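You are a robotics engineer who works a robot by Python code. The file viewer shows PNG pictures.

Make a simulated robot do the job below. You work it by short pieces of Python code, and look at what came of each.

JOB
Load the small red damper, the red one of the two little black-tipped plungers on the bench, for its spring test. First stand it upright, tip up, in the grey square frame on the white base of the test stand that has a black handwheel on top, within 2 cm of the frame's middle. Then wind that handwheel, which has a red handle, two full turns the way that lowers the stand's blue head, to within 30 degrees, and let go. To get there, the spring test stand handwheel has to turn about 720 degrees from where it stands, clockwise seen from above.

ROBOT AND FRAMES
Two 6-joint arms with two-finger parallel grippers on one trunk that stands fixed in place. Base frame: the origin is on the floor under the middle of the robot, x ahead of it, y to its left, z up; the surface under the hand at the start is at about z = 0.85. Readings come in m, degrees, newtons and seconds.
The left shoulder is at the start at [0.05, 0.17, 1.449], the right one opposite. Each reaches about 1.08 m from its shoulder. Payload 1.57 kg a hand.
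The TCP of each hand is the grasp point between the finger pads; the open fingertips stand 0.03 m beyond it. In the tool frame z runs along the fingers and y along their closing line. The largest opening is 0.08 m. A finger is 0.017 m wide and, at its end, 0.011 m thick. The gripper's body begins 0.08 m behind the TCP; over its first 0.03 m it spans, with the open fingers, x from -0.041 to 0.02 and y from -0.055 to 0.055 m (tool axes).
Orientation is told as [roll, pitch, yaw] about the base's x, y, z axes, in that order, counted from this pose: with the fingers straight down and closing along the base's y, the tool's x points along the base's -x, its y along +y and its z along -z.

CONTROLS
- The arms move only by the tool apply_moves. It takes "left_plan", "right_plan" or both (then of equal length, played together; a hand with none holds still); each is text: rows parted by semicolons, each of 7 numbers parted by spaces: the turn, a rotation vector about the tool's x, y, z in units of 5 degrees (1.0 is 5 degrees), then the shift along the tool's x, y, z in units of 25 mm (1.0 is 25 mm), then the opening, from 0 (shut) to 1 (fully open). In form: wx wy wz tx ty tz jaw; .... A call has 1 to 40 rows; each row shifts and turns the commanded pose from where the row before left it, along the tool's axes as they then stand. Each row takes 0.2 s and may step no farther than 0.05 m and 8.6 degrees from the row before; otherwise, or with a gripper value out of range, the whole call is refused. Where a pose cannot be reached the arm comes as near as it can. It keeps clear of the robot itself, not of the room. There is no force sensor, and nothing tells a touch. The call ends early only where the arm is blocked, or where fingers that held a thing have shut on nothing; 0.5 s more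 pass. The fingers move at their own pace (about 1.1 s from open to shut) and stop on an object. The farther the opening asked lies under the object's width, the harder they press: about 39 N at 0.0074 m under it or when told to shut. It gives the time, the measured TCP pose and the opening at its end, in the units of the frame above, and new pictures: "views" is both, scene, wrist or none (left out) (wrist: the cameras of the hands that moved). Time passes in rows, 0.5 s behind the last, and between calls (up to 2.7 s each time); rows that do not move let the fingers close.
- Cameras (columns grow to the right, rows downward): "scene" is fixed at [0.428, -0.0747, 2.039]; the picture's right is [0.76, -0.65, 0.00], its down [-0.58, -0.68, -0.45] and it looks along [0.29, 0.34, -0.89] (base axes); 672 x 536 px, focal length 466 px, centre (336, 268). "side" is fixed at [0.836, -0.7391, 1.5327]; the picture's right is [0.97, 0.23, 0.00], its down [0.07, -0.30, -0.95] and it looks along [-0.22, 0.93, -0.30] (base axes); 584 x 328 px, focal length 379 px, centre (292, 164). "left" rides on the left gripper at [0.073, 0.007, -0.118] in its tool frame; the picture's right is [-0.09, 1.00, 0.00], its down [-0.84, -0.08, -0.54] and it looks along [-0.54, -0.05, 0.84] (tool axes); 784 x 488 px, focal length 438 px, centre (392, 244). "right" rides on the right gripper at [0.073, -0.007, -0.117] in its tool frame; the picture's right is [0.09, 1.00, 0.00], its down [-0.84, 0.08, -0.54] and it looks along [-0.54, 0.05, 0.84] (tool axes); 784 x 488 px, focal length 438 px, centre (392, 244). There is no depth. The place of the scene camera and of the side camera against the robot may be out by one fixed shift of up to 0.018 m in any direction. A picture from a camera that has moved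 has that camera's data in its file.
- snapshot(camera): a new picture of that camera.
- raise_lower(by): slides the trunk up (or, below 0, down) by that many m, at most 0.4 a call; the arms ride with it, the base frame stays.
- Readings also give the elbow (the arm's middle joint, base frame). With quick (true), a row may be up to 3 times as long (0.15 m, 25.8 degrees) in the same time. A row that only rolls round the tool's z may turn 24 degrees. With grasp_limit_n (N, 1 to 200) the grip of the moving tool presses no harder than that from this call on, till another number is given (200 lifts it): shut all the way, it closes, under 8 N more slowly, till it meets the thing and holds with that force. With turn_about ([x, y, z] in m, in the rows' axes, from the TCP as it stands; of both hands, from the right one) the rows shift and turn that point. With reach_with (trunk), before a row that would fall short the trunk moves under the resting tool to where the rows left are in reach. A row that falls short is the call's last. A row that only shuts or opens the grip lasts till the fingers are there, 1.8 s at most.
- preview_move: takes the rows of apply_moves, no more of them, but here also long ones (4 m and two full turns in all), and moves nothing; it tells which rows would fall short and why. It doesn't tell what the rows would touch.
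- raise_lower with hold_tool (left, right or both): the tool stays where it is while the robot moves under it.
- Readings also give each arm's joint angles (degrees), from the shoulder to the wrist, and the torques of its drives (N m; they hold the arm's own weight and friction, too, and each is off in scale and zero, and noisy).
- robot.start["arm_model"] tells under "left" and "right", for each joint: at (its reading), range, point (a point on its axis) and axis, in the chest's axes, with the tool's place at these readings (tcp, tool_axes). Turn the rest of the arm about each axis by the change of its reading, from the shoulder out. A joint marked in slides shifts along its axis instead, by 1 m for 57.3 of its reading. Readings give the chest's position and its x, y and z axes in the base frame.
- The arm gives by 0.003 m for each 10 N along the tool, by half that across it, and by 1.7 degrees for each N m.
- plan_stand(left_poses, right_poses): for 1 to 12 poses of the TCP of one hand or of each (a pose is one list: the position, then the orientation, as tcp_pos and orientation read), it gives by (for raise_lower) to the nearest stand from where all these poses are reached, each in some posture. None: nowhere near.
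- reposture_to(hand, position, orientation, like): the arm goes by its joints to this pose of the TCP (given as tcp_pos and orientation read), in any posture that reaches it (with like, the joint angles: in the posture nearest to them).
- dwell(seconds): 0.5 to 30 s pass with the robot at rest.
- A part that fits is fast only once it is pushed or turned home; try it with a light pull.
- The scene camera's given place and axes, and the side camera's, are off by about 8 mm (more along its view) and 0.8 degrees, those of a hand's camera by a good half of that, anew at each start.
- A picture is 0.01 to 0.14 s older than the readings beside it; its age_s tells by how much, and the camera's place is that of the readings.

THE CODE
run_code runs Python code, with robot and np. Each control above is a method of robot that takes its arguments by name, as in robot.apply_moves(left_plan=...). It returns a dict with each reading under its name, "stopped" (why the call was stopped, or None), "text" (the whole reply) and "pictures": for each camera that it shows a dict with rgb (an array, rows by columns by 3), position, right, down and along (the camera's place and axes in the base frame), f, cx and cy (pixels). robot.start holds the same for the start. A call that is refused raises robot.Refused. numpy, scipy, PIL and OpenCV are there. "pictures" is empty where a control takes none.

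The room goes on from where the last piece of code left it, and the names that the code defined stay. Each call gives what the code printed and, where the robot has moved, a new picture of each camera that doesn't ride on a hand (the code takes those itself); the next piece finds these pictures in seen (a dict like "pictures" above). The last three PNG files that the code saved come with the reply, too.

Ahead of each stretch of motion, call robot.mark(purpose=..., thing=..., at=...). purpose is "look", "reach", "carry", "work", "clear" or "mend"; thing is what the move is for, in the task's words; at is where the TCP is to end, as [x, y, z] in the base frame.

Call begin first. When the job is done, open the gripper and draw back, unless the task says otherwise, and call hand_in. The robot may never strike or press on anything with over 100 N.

Request:
begin()

```text
The code runs in /workdir/runs/start0.
time_s: 0.0
left_tcp_pos: [0.7945, 0.1696, 1.2268]
left_orientation: [0.0, 0.0, 0.0]
left_grip_width: 0.08
left_joint angles: [0.0, 0.0, 7.7, 11.9, 0.0, -90.0, 0.0]
left_joint torques: [0.01, 0.03, 0.07, -0.36, 0.01, -0.04, 0.02]
left_elbow: [0.6936, 0.1705, 1.4528]
right_tcp_pos: [0.7937, -0.1699, 1.228]
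right_orientation: [0.0, 0.1, 0.0]
right_grip_width: 0.08
right_joint angles: [0.0, 0.0, 8.6, 11.0, 0.0, -90.0, 0.0]
right_joint torques: [0.14, -0.03, -0.32, -0.17, 0.0, -0.04, 0.01]
right_elbow: [0.6912, -0.1706, 1.4515]
trunk travel left (down, up): [-0.954, 0.016]
chest position: [0.0015, 0.0008, 1.449]
chest axes: [[1.0, 0.0, -0.0009], [0.0, 1.0, 0.0], [0.0009, 0.0, 1.0]]
at 0 s; pictures: scene, side
```

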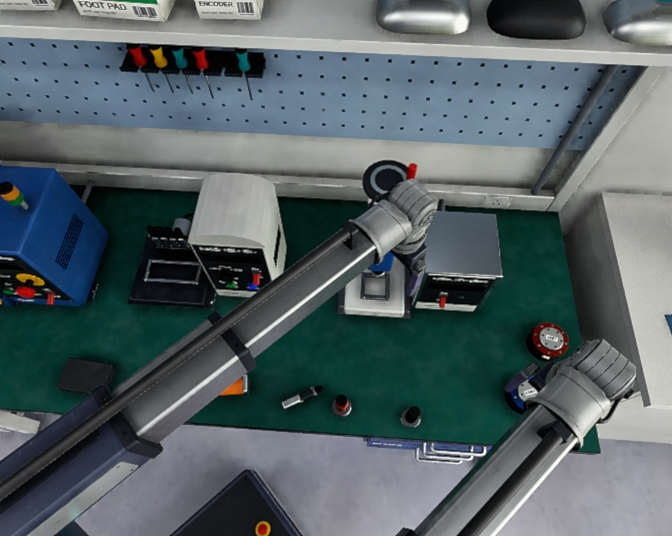

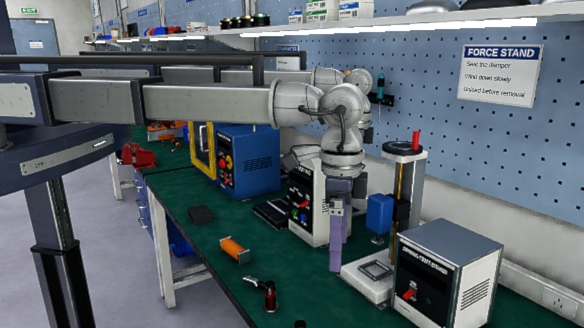

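```python
import numpy as np, json
from PIL import Image
print(robot.start.keys())
print(robot.start['arm_model'])
print(robot.start['text'])
P={}
for c in ['scene','side','left','right']:
    r=robot.snapshot(camera=c)
    P[c]=r['pictures'][c]
    print(c,{k:v for k,v in P[c].items() if k!='rgb'})
Image.fromarray(P['left']['rgb']).save('l.png')
Image.fromarray(P['right']['rgb']).save('r.png')
Image.fromarray(P['scene']['rgb']).crop((250,130,590,470)).resize((1190,1190),Image.LANCZOS).save('s.png')
```

```text
dict_keys(['stopped', 'text', 'time_s', 'left_tcp_pos', 'left_orientation', 'left_grip_width', 'left_joint angles', 'left_joint torques', 'left_elbow', 'right_tcp_pos', 'right_orientation', 'right_grip_width', 'right_joint angles', 'right_joint torques', 'right_elbow', 'trunk travel left (down, up)', 'chest position', 'chest axes', 'pictures', 'arm_model'])
{'left': {'at': [0.0, 0.0, 7.73, 11.89, -0.01, -90.0, 0.01], 'range': [[-107.0, 107.0], [0.0, 0.0], [0.0, 14.0], [0.0, 14.0], [-164.0, 164.0], [-115.0, 115.0], [-172.0, 172.0]], 'point': [[0.0488, 0.17, -0.1093], [0.0487, 0.17, 0.0007], [0.4637, 0.17, 0.0011], [0.6912, 0.17, 0.0013], [0.6912, 0.17, 0.0013], [0.7912, 0.17, 0.0014], [0.7913, 0.17, -0.0636]], 'axis': [[-0.0009, 0.0, 1.0], [0.0, 0.0, 0.0], [1.0, 0.0, 0.0009], [1.0, 0.0, 0.0009], [-1.0, 0.0, -0.0009], [0.0, -1.0, -0.0002], [-0.001, -0.0002, 1.0]], 'slides': [False, False, True, True, False, False, False], 'tcp': [0.7914, 0.17, -0.2186], 'tool_axes': [[-1.0, 0.0, -0.001], [0.0, 1.0, 0.0002], [0.001, 0.0002, -1.0]]}, 'right': {'at': [0.0, 0.0, 8.61, 11.02, 0.0, -90.0, 0.0], 'range': [[-107.0, 107.0], [0.0, 0.0], [0.0, 14.0], [0.0, 14.0], [-164.0, 164.0], [-115.0, 115.0], [-172.0, 172.0]], 'point': [[0.0488, -0.17, -0.1093], [0.0487, -0.17, 0.0007], [0.4789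, -0.17, 0.0011], [0.6912, -0.17, 0.0013], [0.6912, -0.17, 0.0013], [0.7912, -0.17, 0.0014], [0.7913, -0.17, -0.0636]], 'axis': [[0.0009, 0.0, -1.0], [0.0, 0.0, 0.0], [1.0, 0.0, 0.0009], [1.0, 0.0, 0.0009], [1.0, 0.0, 0.0009], [0.0, -1.0, 0.0001], [0.0009, -0.0001, -1.0]], 'slides': [False, False, True, True, False, False, False], 'tcp': [0.7914, -0.17, -0.2186], 'tool_axes': [[-1.0, 0.0, -0.0009], [0.0, 1.0, -0.0001], [0.0009, -0.0001, -1.0]]}}
time_s: 0.0
left_tcp_pos: [0.7945, 0.1696, 1.2268]
left_orientation: [0.0, 0.0, 0.0]
left_grip_width: 0.08
left_joint angles: [0.0, 0.0, 7.7, 11.9, 0.0, -90.0, 0.0]
left_joint torques: [0.01, 0.03, 0.07, -0.36, 0.01, -0.04, 0.02]
left_elbow: [0.6936, 0.1705, 1.4528]
right_tcp_pos: [0.7937, -0.1699, 1.228]
right_orientation: [0.0, 0.1, 0.0]
right_grip_width: 0.08
right_joint angles: [0.0, 0.0, 8.6, 11.0, 0.0, -90.0, 0.0]
right_joint torques: [0.14, -0.03, -0.32, -0.17, 0.0, -0.04, 0.01]
right_elbow: [0.6912, -0.1706, 1.4515]
trunk travel left (down, up): [-0.954, 0.016]
chest position: [0.0015, 0.0008, 1.449]
chest axes: [[1.0, 0.0, -0.0009], [0.0, 1.0, 0.0], [0.0009, 0.0, 1.0]]
scene {'position': array([ 0.428 , -0.0747,  2.039 ]), 'right': array([ 0.7591, -0.651 ,  0.    ]), 'down': array([-0.5804, -0.6769, -0.4527]), 'along': array([ 0.2947,  0.3437, -0.8917]), 'f': 466.5, 'cx': 336.0, 'cy': 268.0, 'age_s': 0.057}
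side {'position': array([ 0.836 , -0.7391,  1.5327]), 'right': array([0.974 , 0.2264, 0.    ]), 'down': array([ 0.069 , -0.2968, -0.9524]), 'along': array([-0.2157,  0.9277, -0.3047]), 'f': 379.0, 'cx': 292.0, 'cy': 164.0, 'age_s': 0.029}
left {'position': array([0.7207, 0.1775, 1.3465]), 'right': array([ 9.090e-02,  9.959e-01, -3.000e-04]), 'down': array([ 0.8382, -0.0765,  0.54  ]), 'along': array([ 0.5377, -0.0493, -0.8417]), 'f': 437.7, 'cx': 392.0, 'cy': 244.0, 'age_s': 0.04}
right {'position': array([ 0.7201, -0.1764,  1.3455]), 'right': array([-9.240e-02,  9.958e-01,  6.000e-04]), 'down': array([0.837 , 0.0773, 0.5417]), 'along': array([ 0.5394,  0.0505, -0.8406]), 'f': 437.7, 'cx': 392.0, 'cy': 244.0, 'age_s': 0.03}
at 0 s; pictures: l.png, r.png, s.png
```

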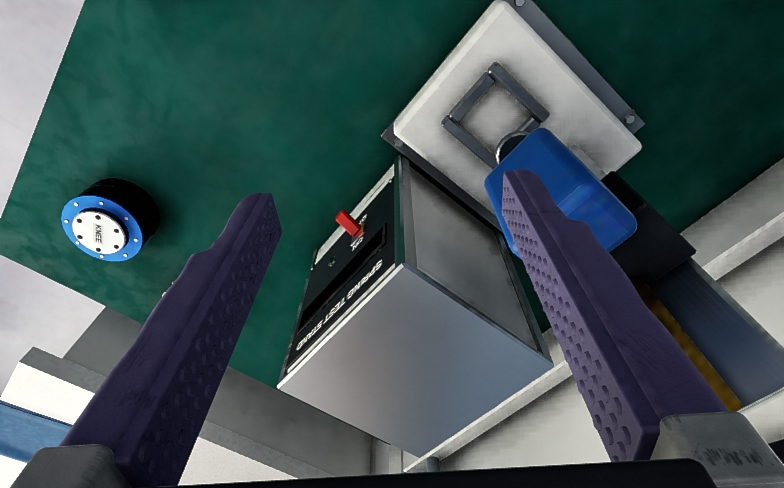

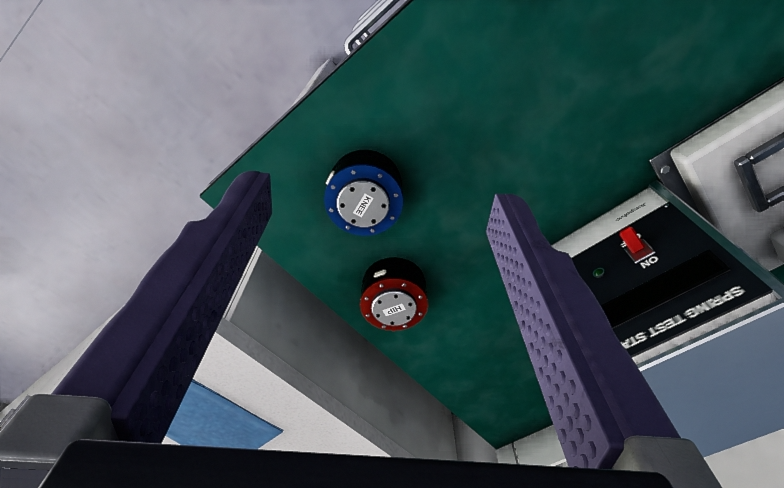

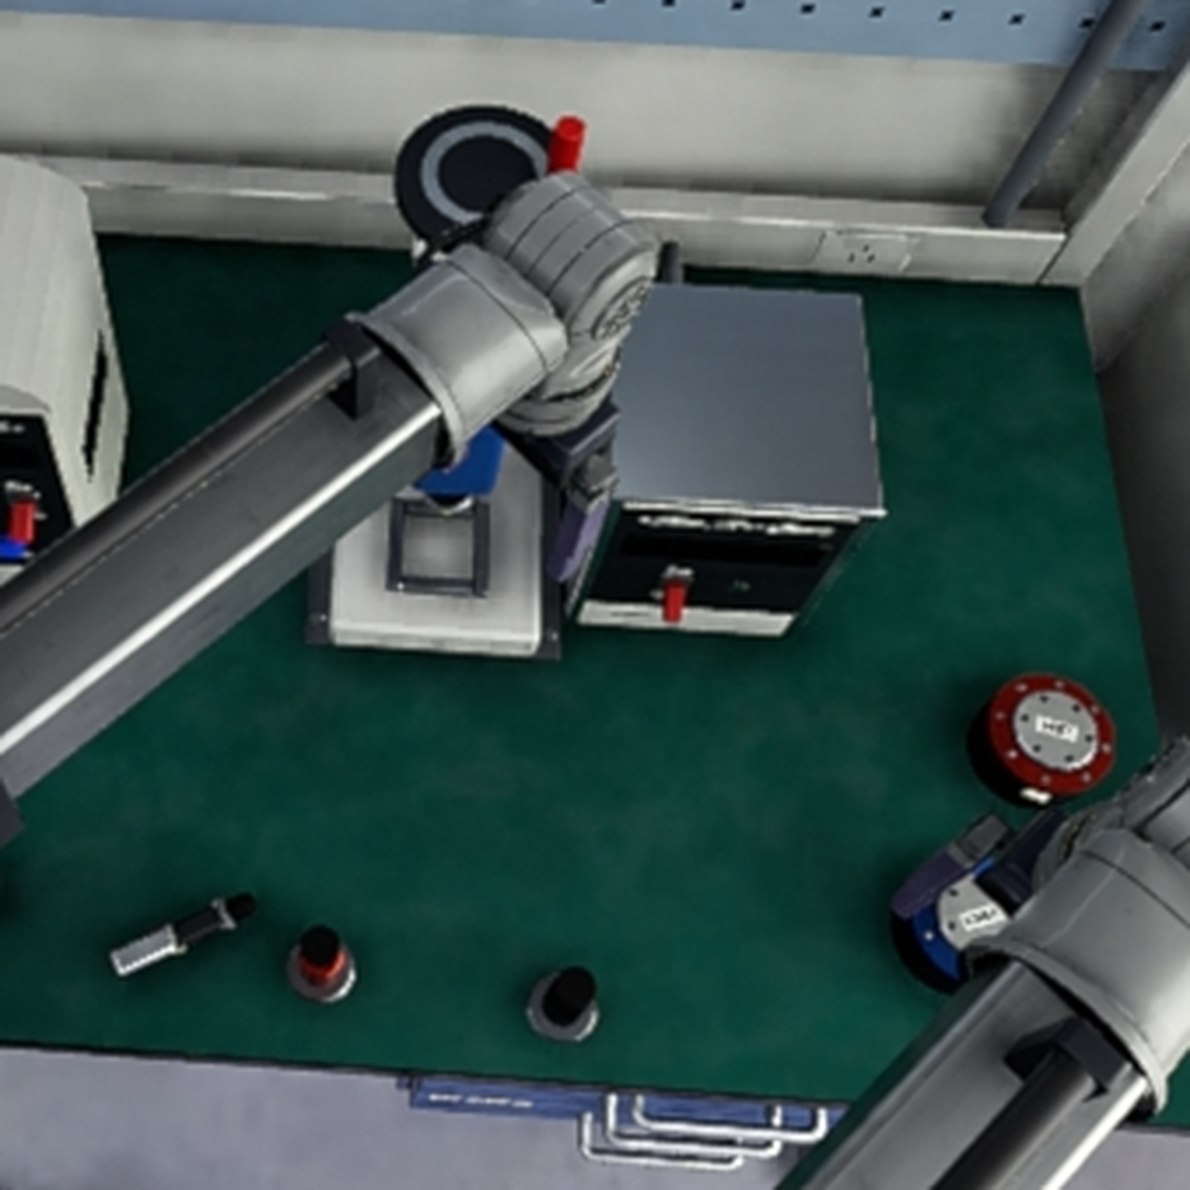

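```python
def ray(c,u,v):
    d=np.array(c['along'])+np.array(c['right'])*(u-c['cx'])/c['f']+np.array(c['down'])*(v-c['cy'])/c['f']
    return np.array(c['position'],float),d/np.linalg.norm(d)
def onz(c,u,v,z):
    o,d=ray(c,u,v); return o+d*(z-o[2])/d[2]
def proj(c,p):
    q=np.array(p)-c['position']; z=q@c['along']
    return np.array([c['cx']+c['f']*(q@c['right'])/z, c['cy']+c['f']*(q@c['down'])/z])
def tri(*obs):
    A=np.zeros((3,3));b=np.zeros(3)
    for c,u,v in obs:
        o,d=ray(c,u,v);M=np.eye(3)-np.outer(d,d);A+=M;b+=M@o
    p=np.linalg.solve(A,b)
    return p,[np.round(proj(c,p)-(u,v),1) for c,u,v in obs]
from PIL import ImageDraw
def crop(c,box,s,name,grid=10,pts=()):
    im=Image.fromarray(c['rgb']).crop(box).resize((int((box[2]-box[0])*s),int((box[3]-box[1])*s)),Image.BICUBIC)
    d=ImageDraw.Draw(im)
    if grid:
        for u in range((box[0]//grid+1)*grid,box[2],grid):
            x=(u-box[0])*s; d.line([x,0,x,8],fill=(255,255,0)); 
            if u%(2*grid)==0: d.text((x+2,8),str(u),fill=(255,255,0))
        for v in range((box[1]//grid+1)*grid,box[3],grid):
            y=(v-box[1])*s; d.line([0,y,8,y],fill=(255,255,0)); 
            if v%(2*grid)==0: d.text((10,y-5),str(v),fill=(255,255,0))
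    for p in pts:
        u,v=proj(c,p) if len(p)==3 else p
        x=(u-box[0])*s;y=(v-box[1])*s
        d.line([x-4,y,x+4,y],fill=(0,255,255));d.line([x,y-4,x,y+4],fill=(0,255,255))
    im.save(name)
np.set_printoptions(precision=4,suppress=True)
crop(P['side'],(320,110,480,328),6,'a.png')
crop(P['side'],(210,228,340,328),9,'b.png')
crop(P['scene'],(270,370,440,450),7,'c.png')
```

```text
at 0 s; pictures: a.png, b.png, c.png
```

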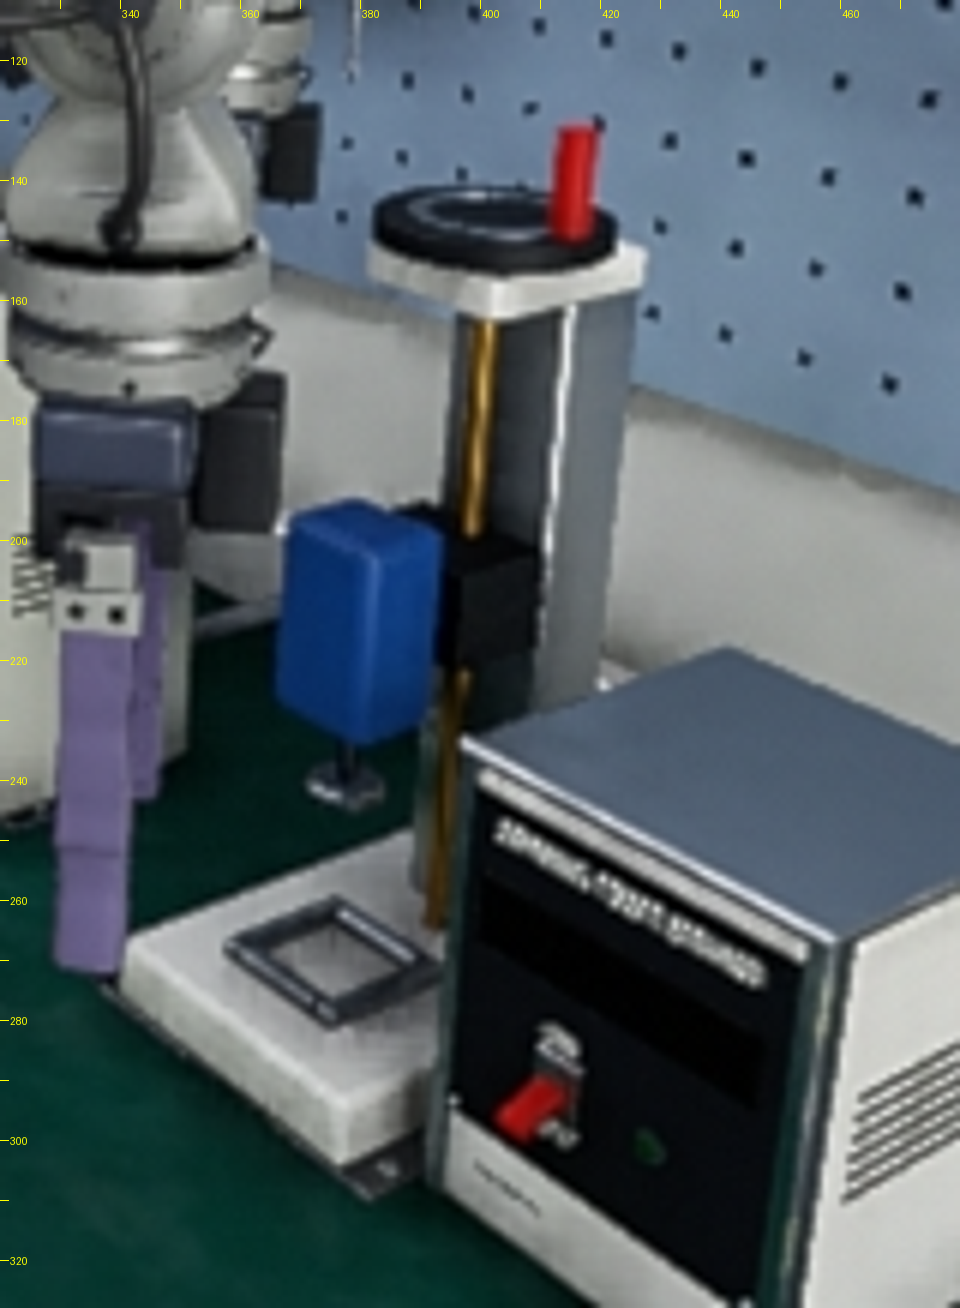

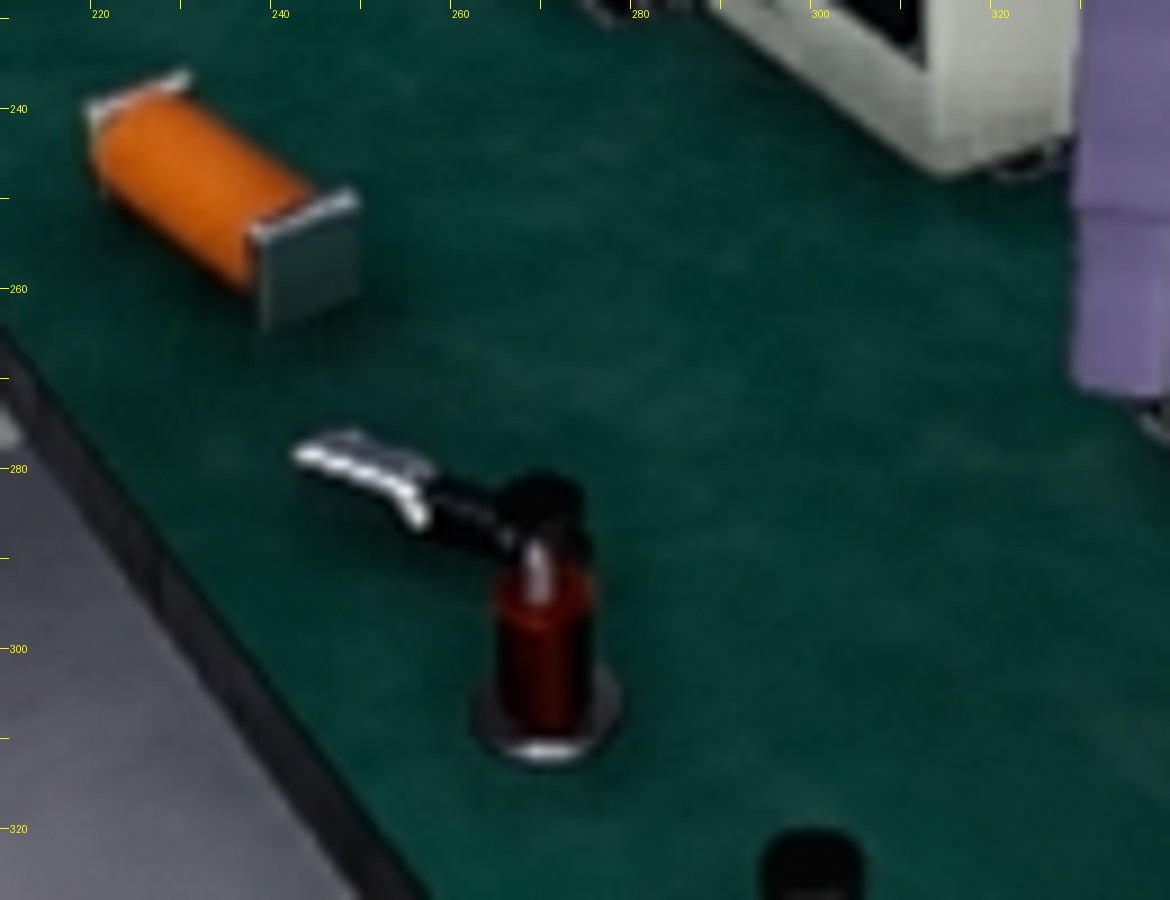

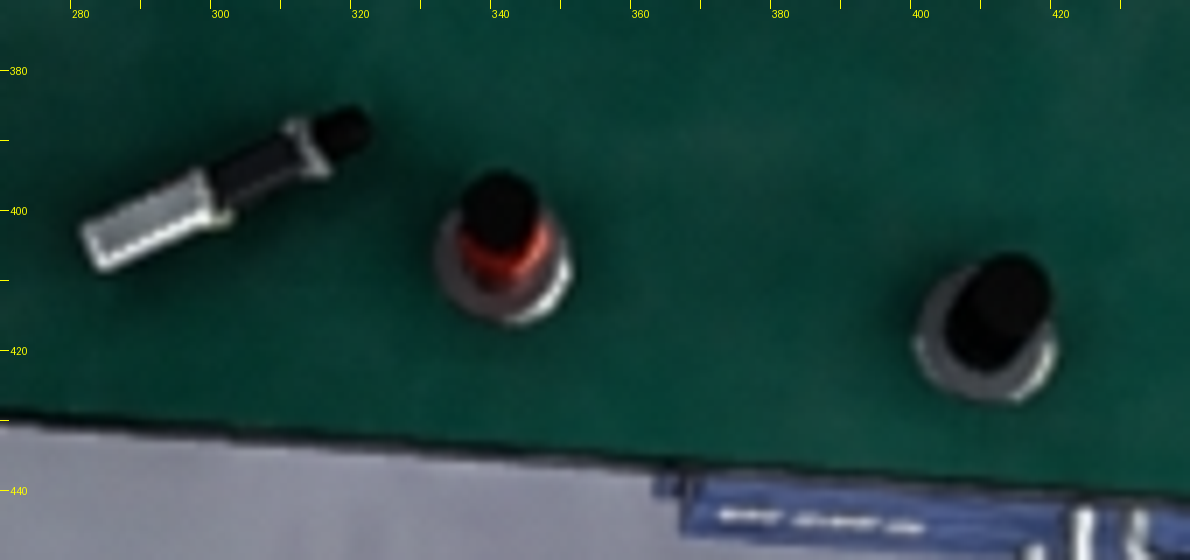

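```python
crop(P['scene'],(330,150,450,330),7,'a.png')
crop(P['left'],(370,0,660,270),4,'b.png')
crop(P['right'],(560,60,784,380),4,'c.png')
```

```text
at 0 s; pictures: a.png, b.png, c.png
```

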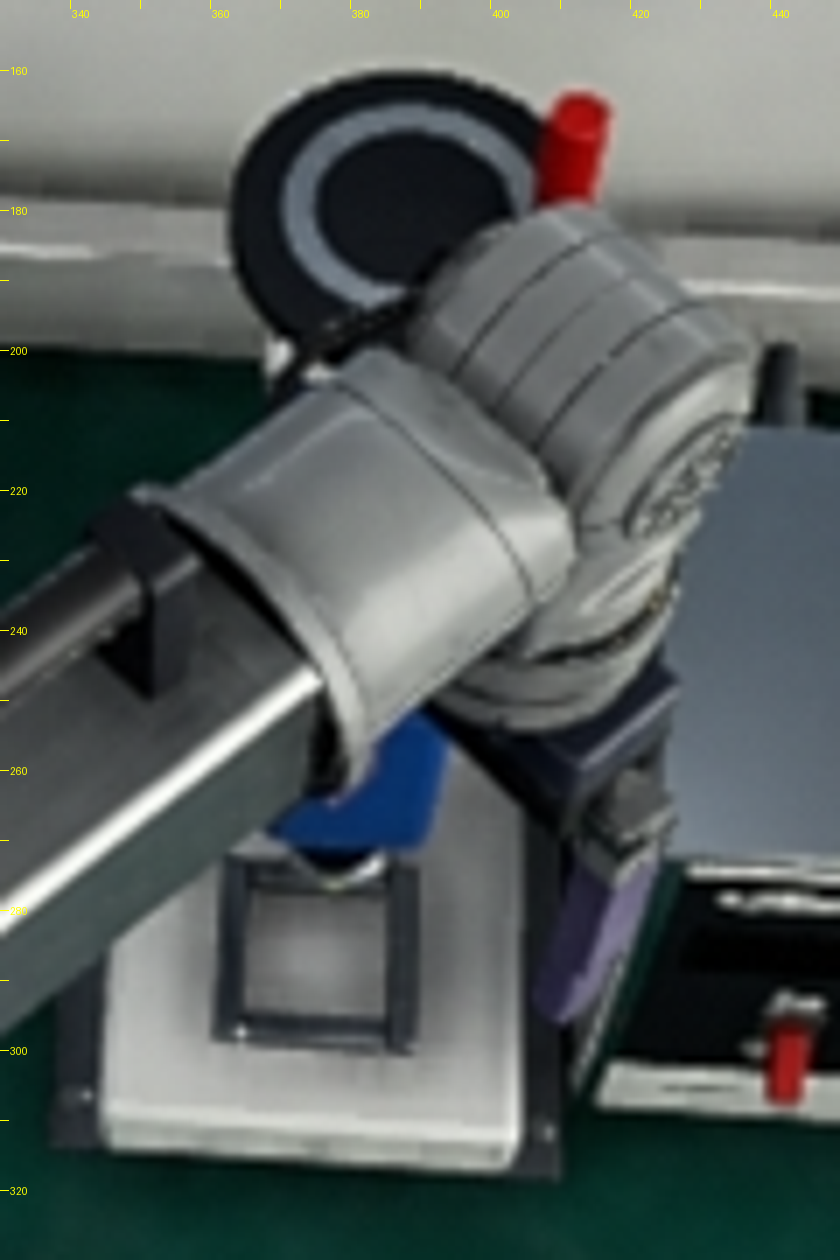

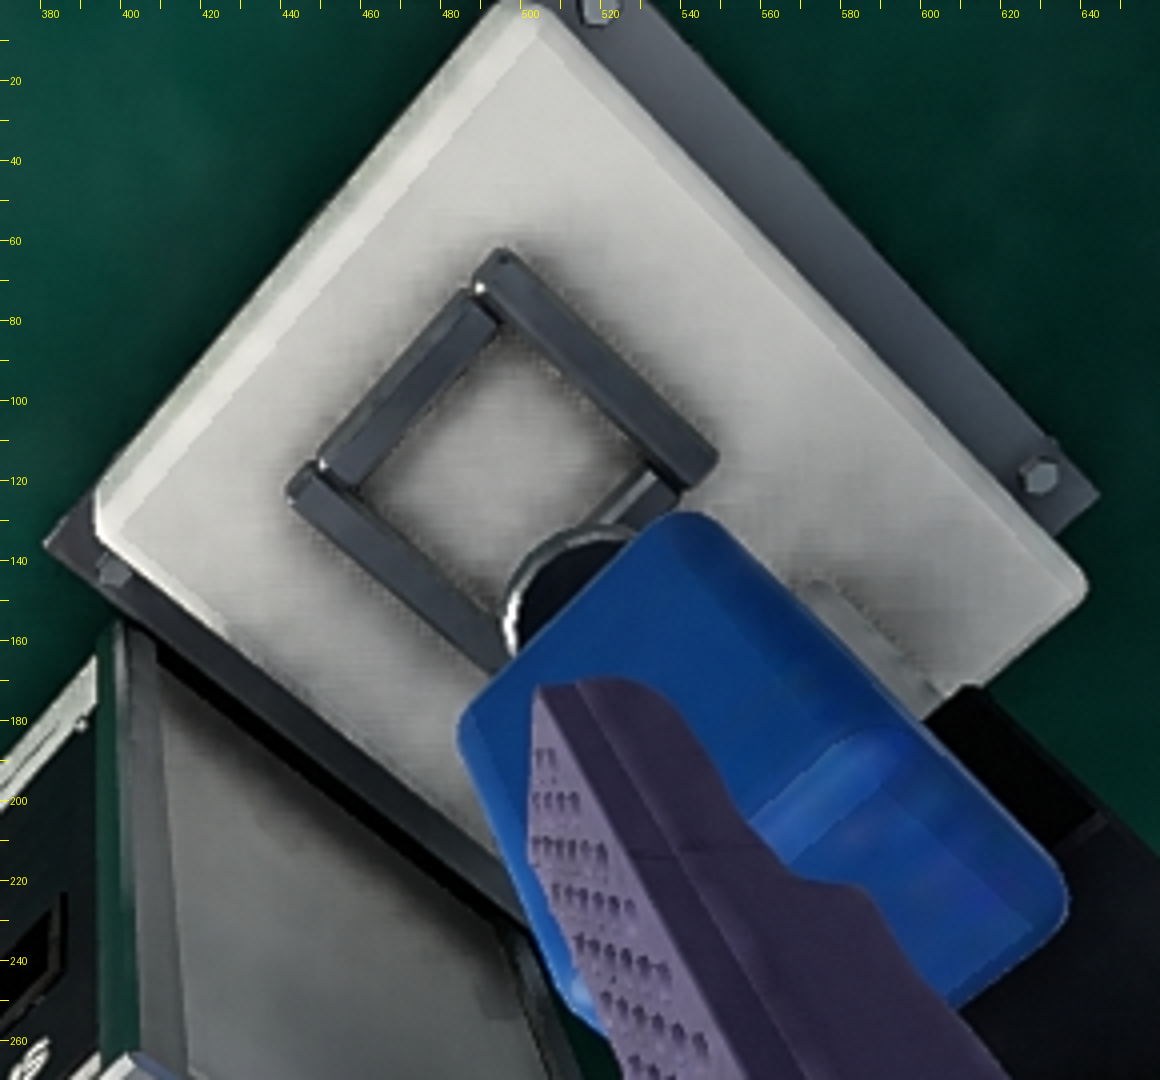

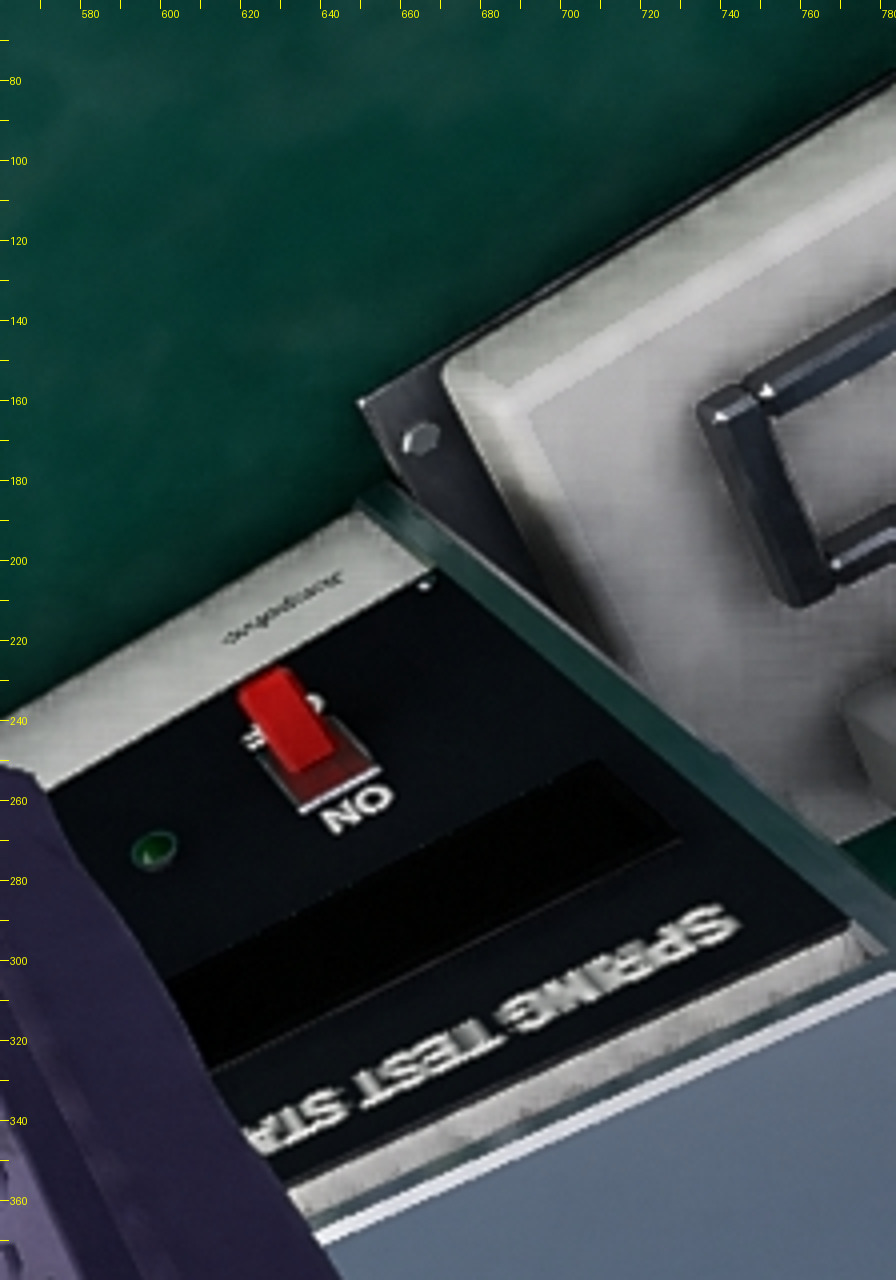

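```python
crop(P['scene'],(410,190,620,470),5,'a.png')
crop(P['left'],(260,180,580,488),4,'b.png')
crop(P['side'],(380,200,520,328),8,'c.png')
```

```text
at 0 s; pictures: a.png, b.png, c.png
```

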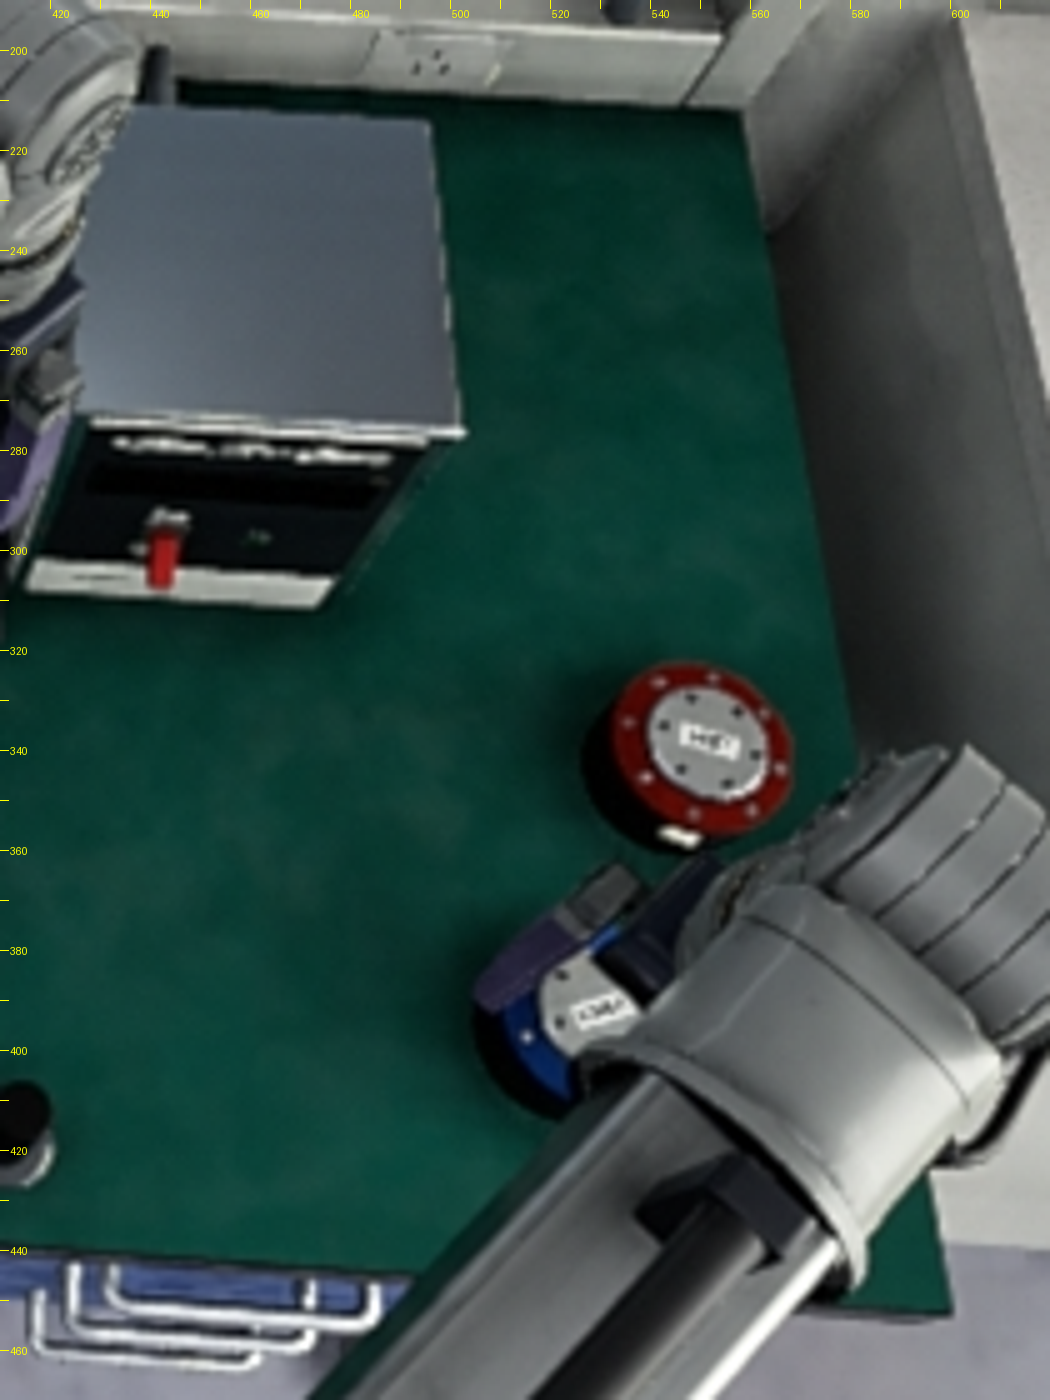

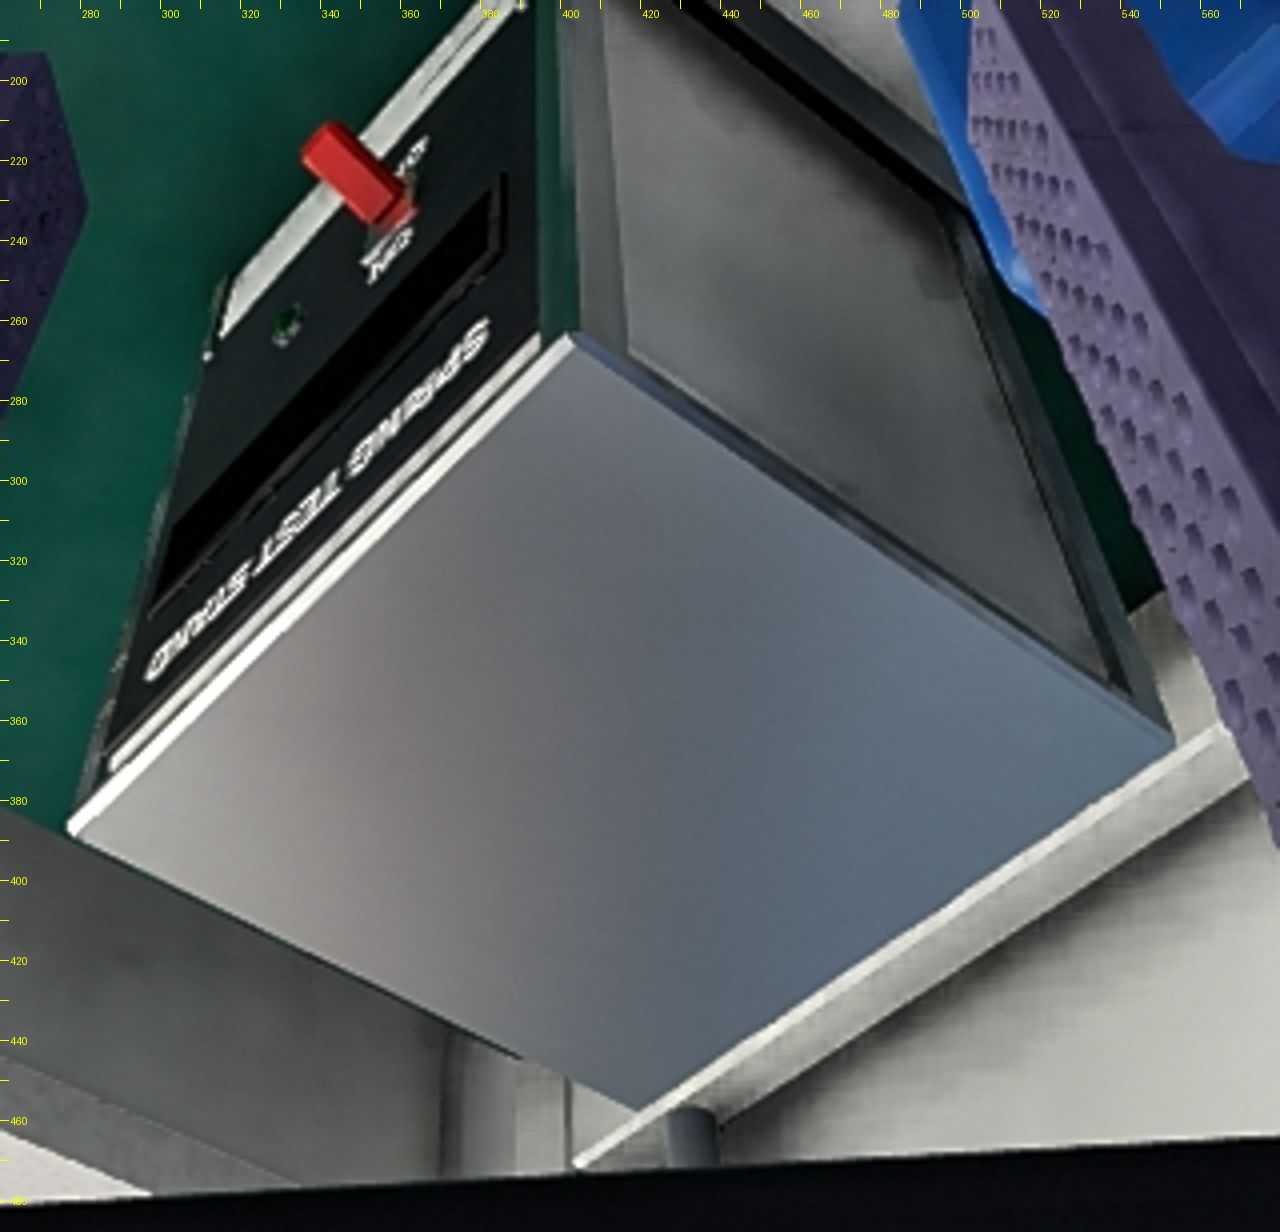

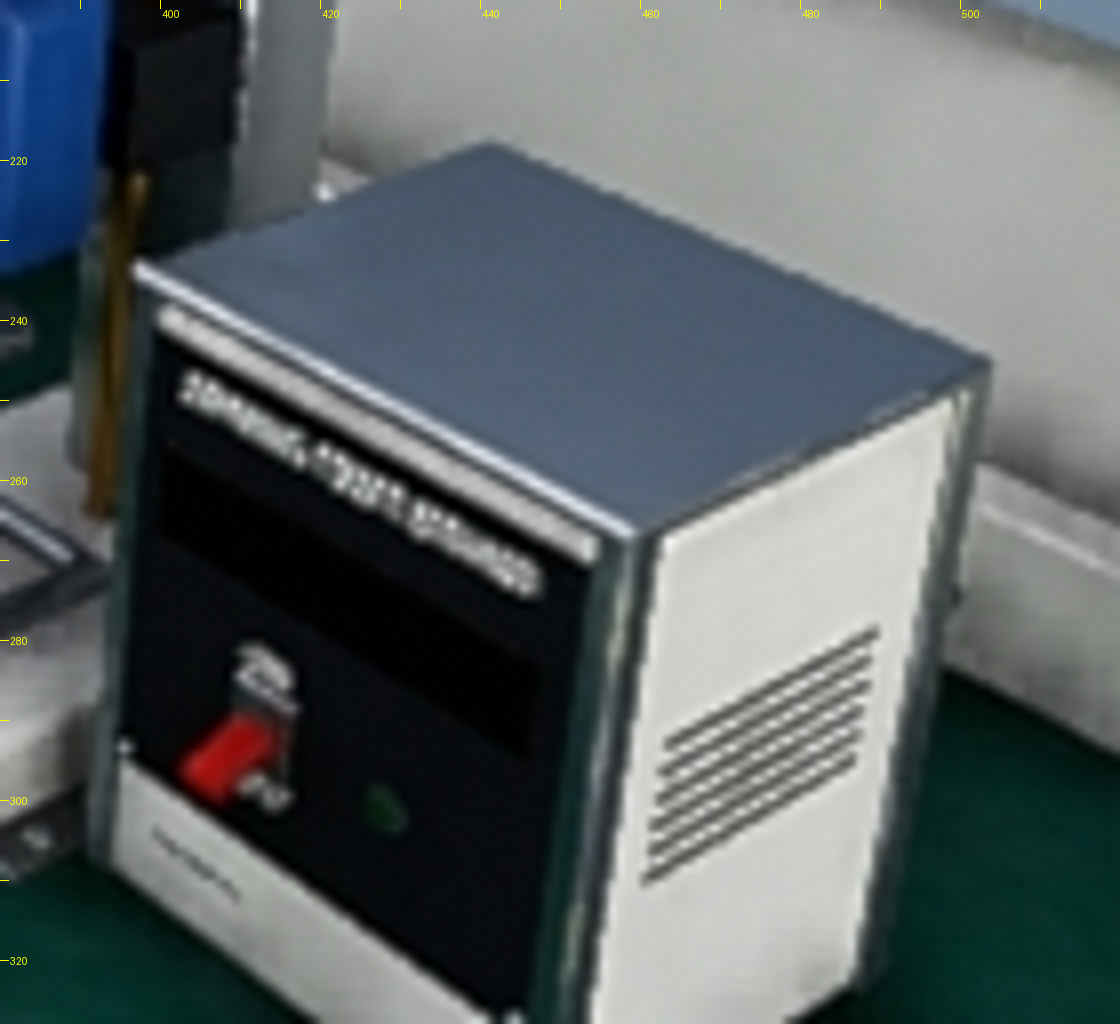

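```python
crop(P['right'],(180,130,520,460),3.5,'a.png')
crop(P['left'],(0,160,200,320),5,'b.png')
crop(P['side'],(0,0,584,328),2.5,'c.png',grid=20)
```

```text
at 0 s; pictures: a.png, b.png, c.png
```

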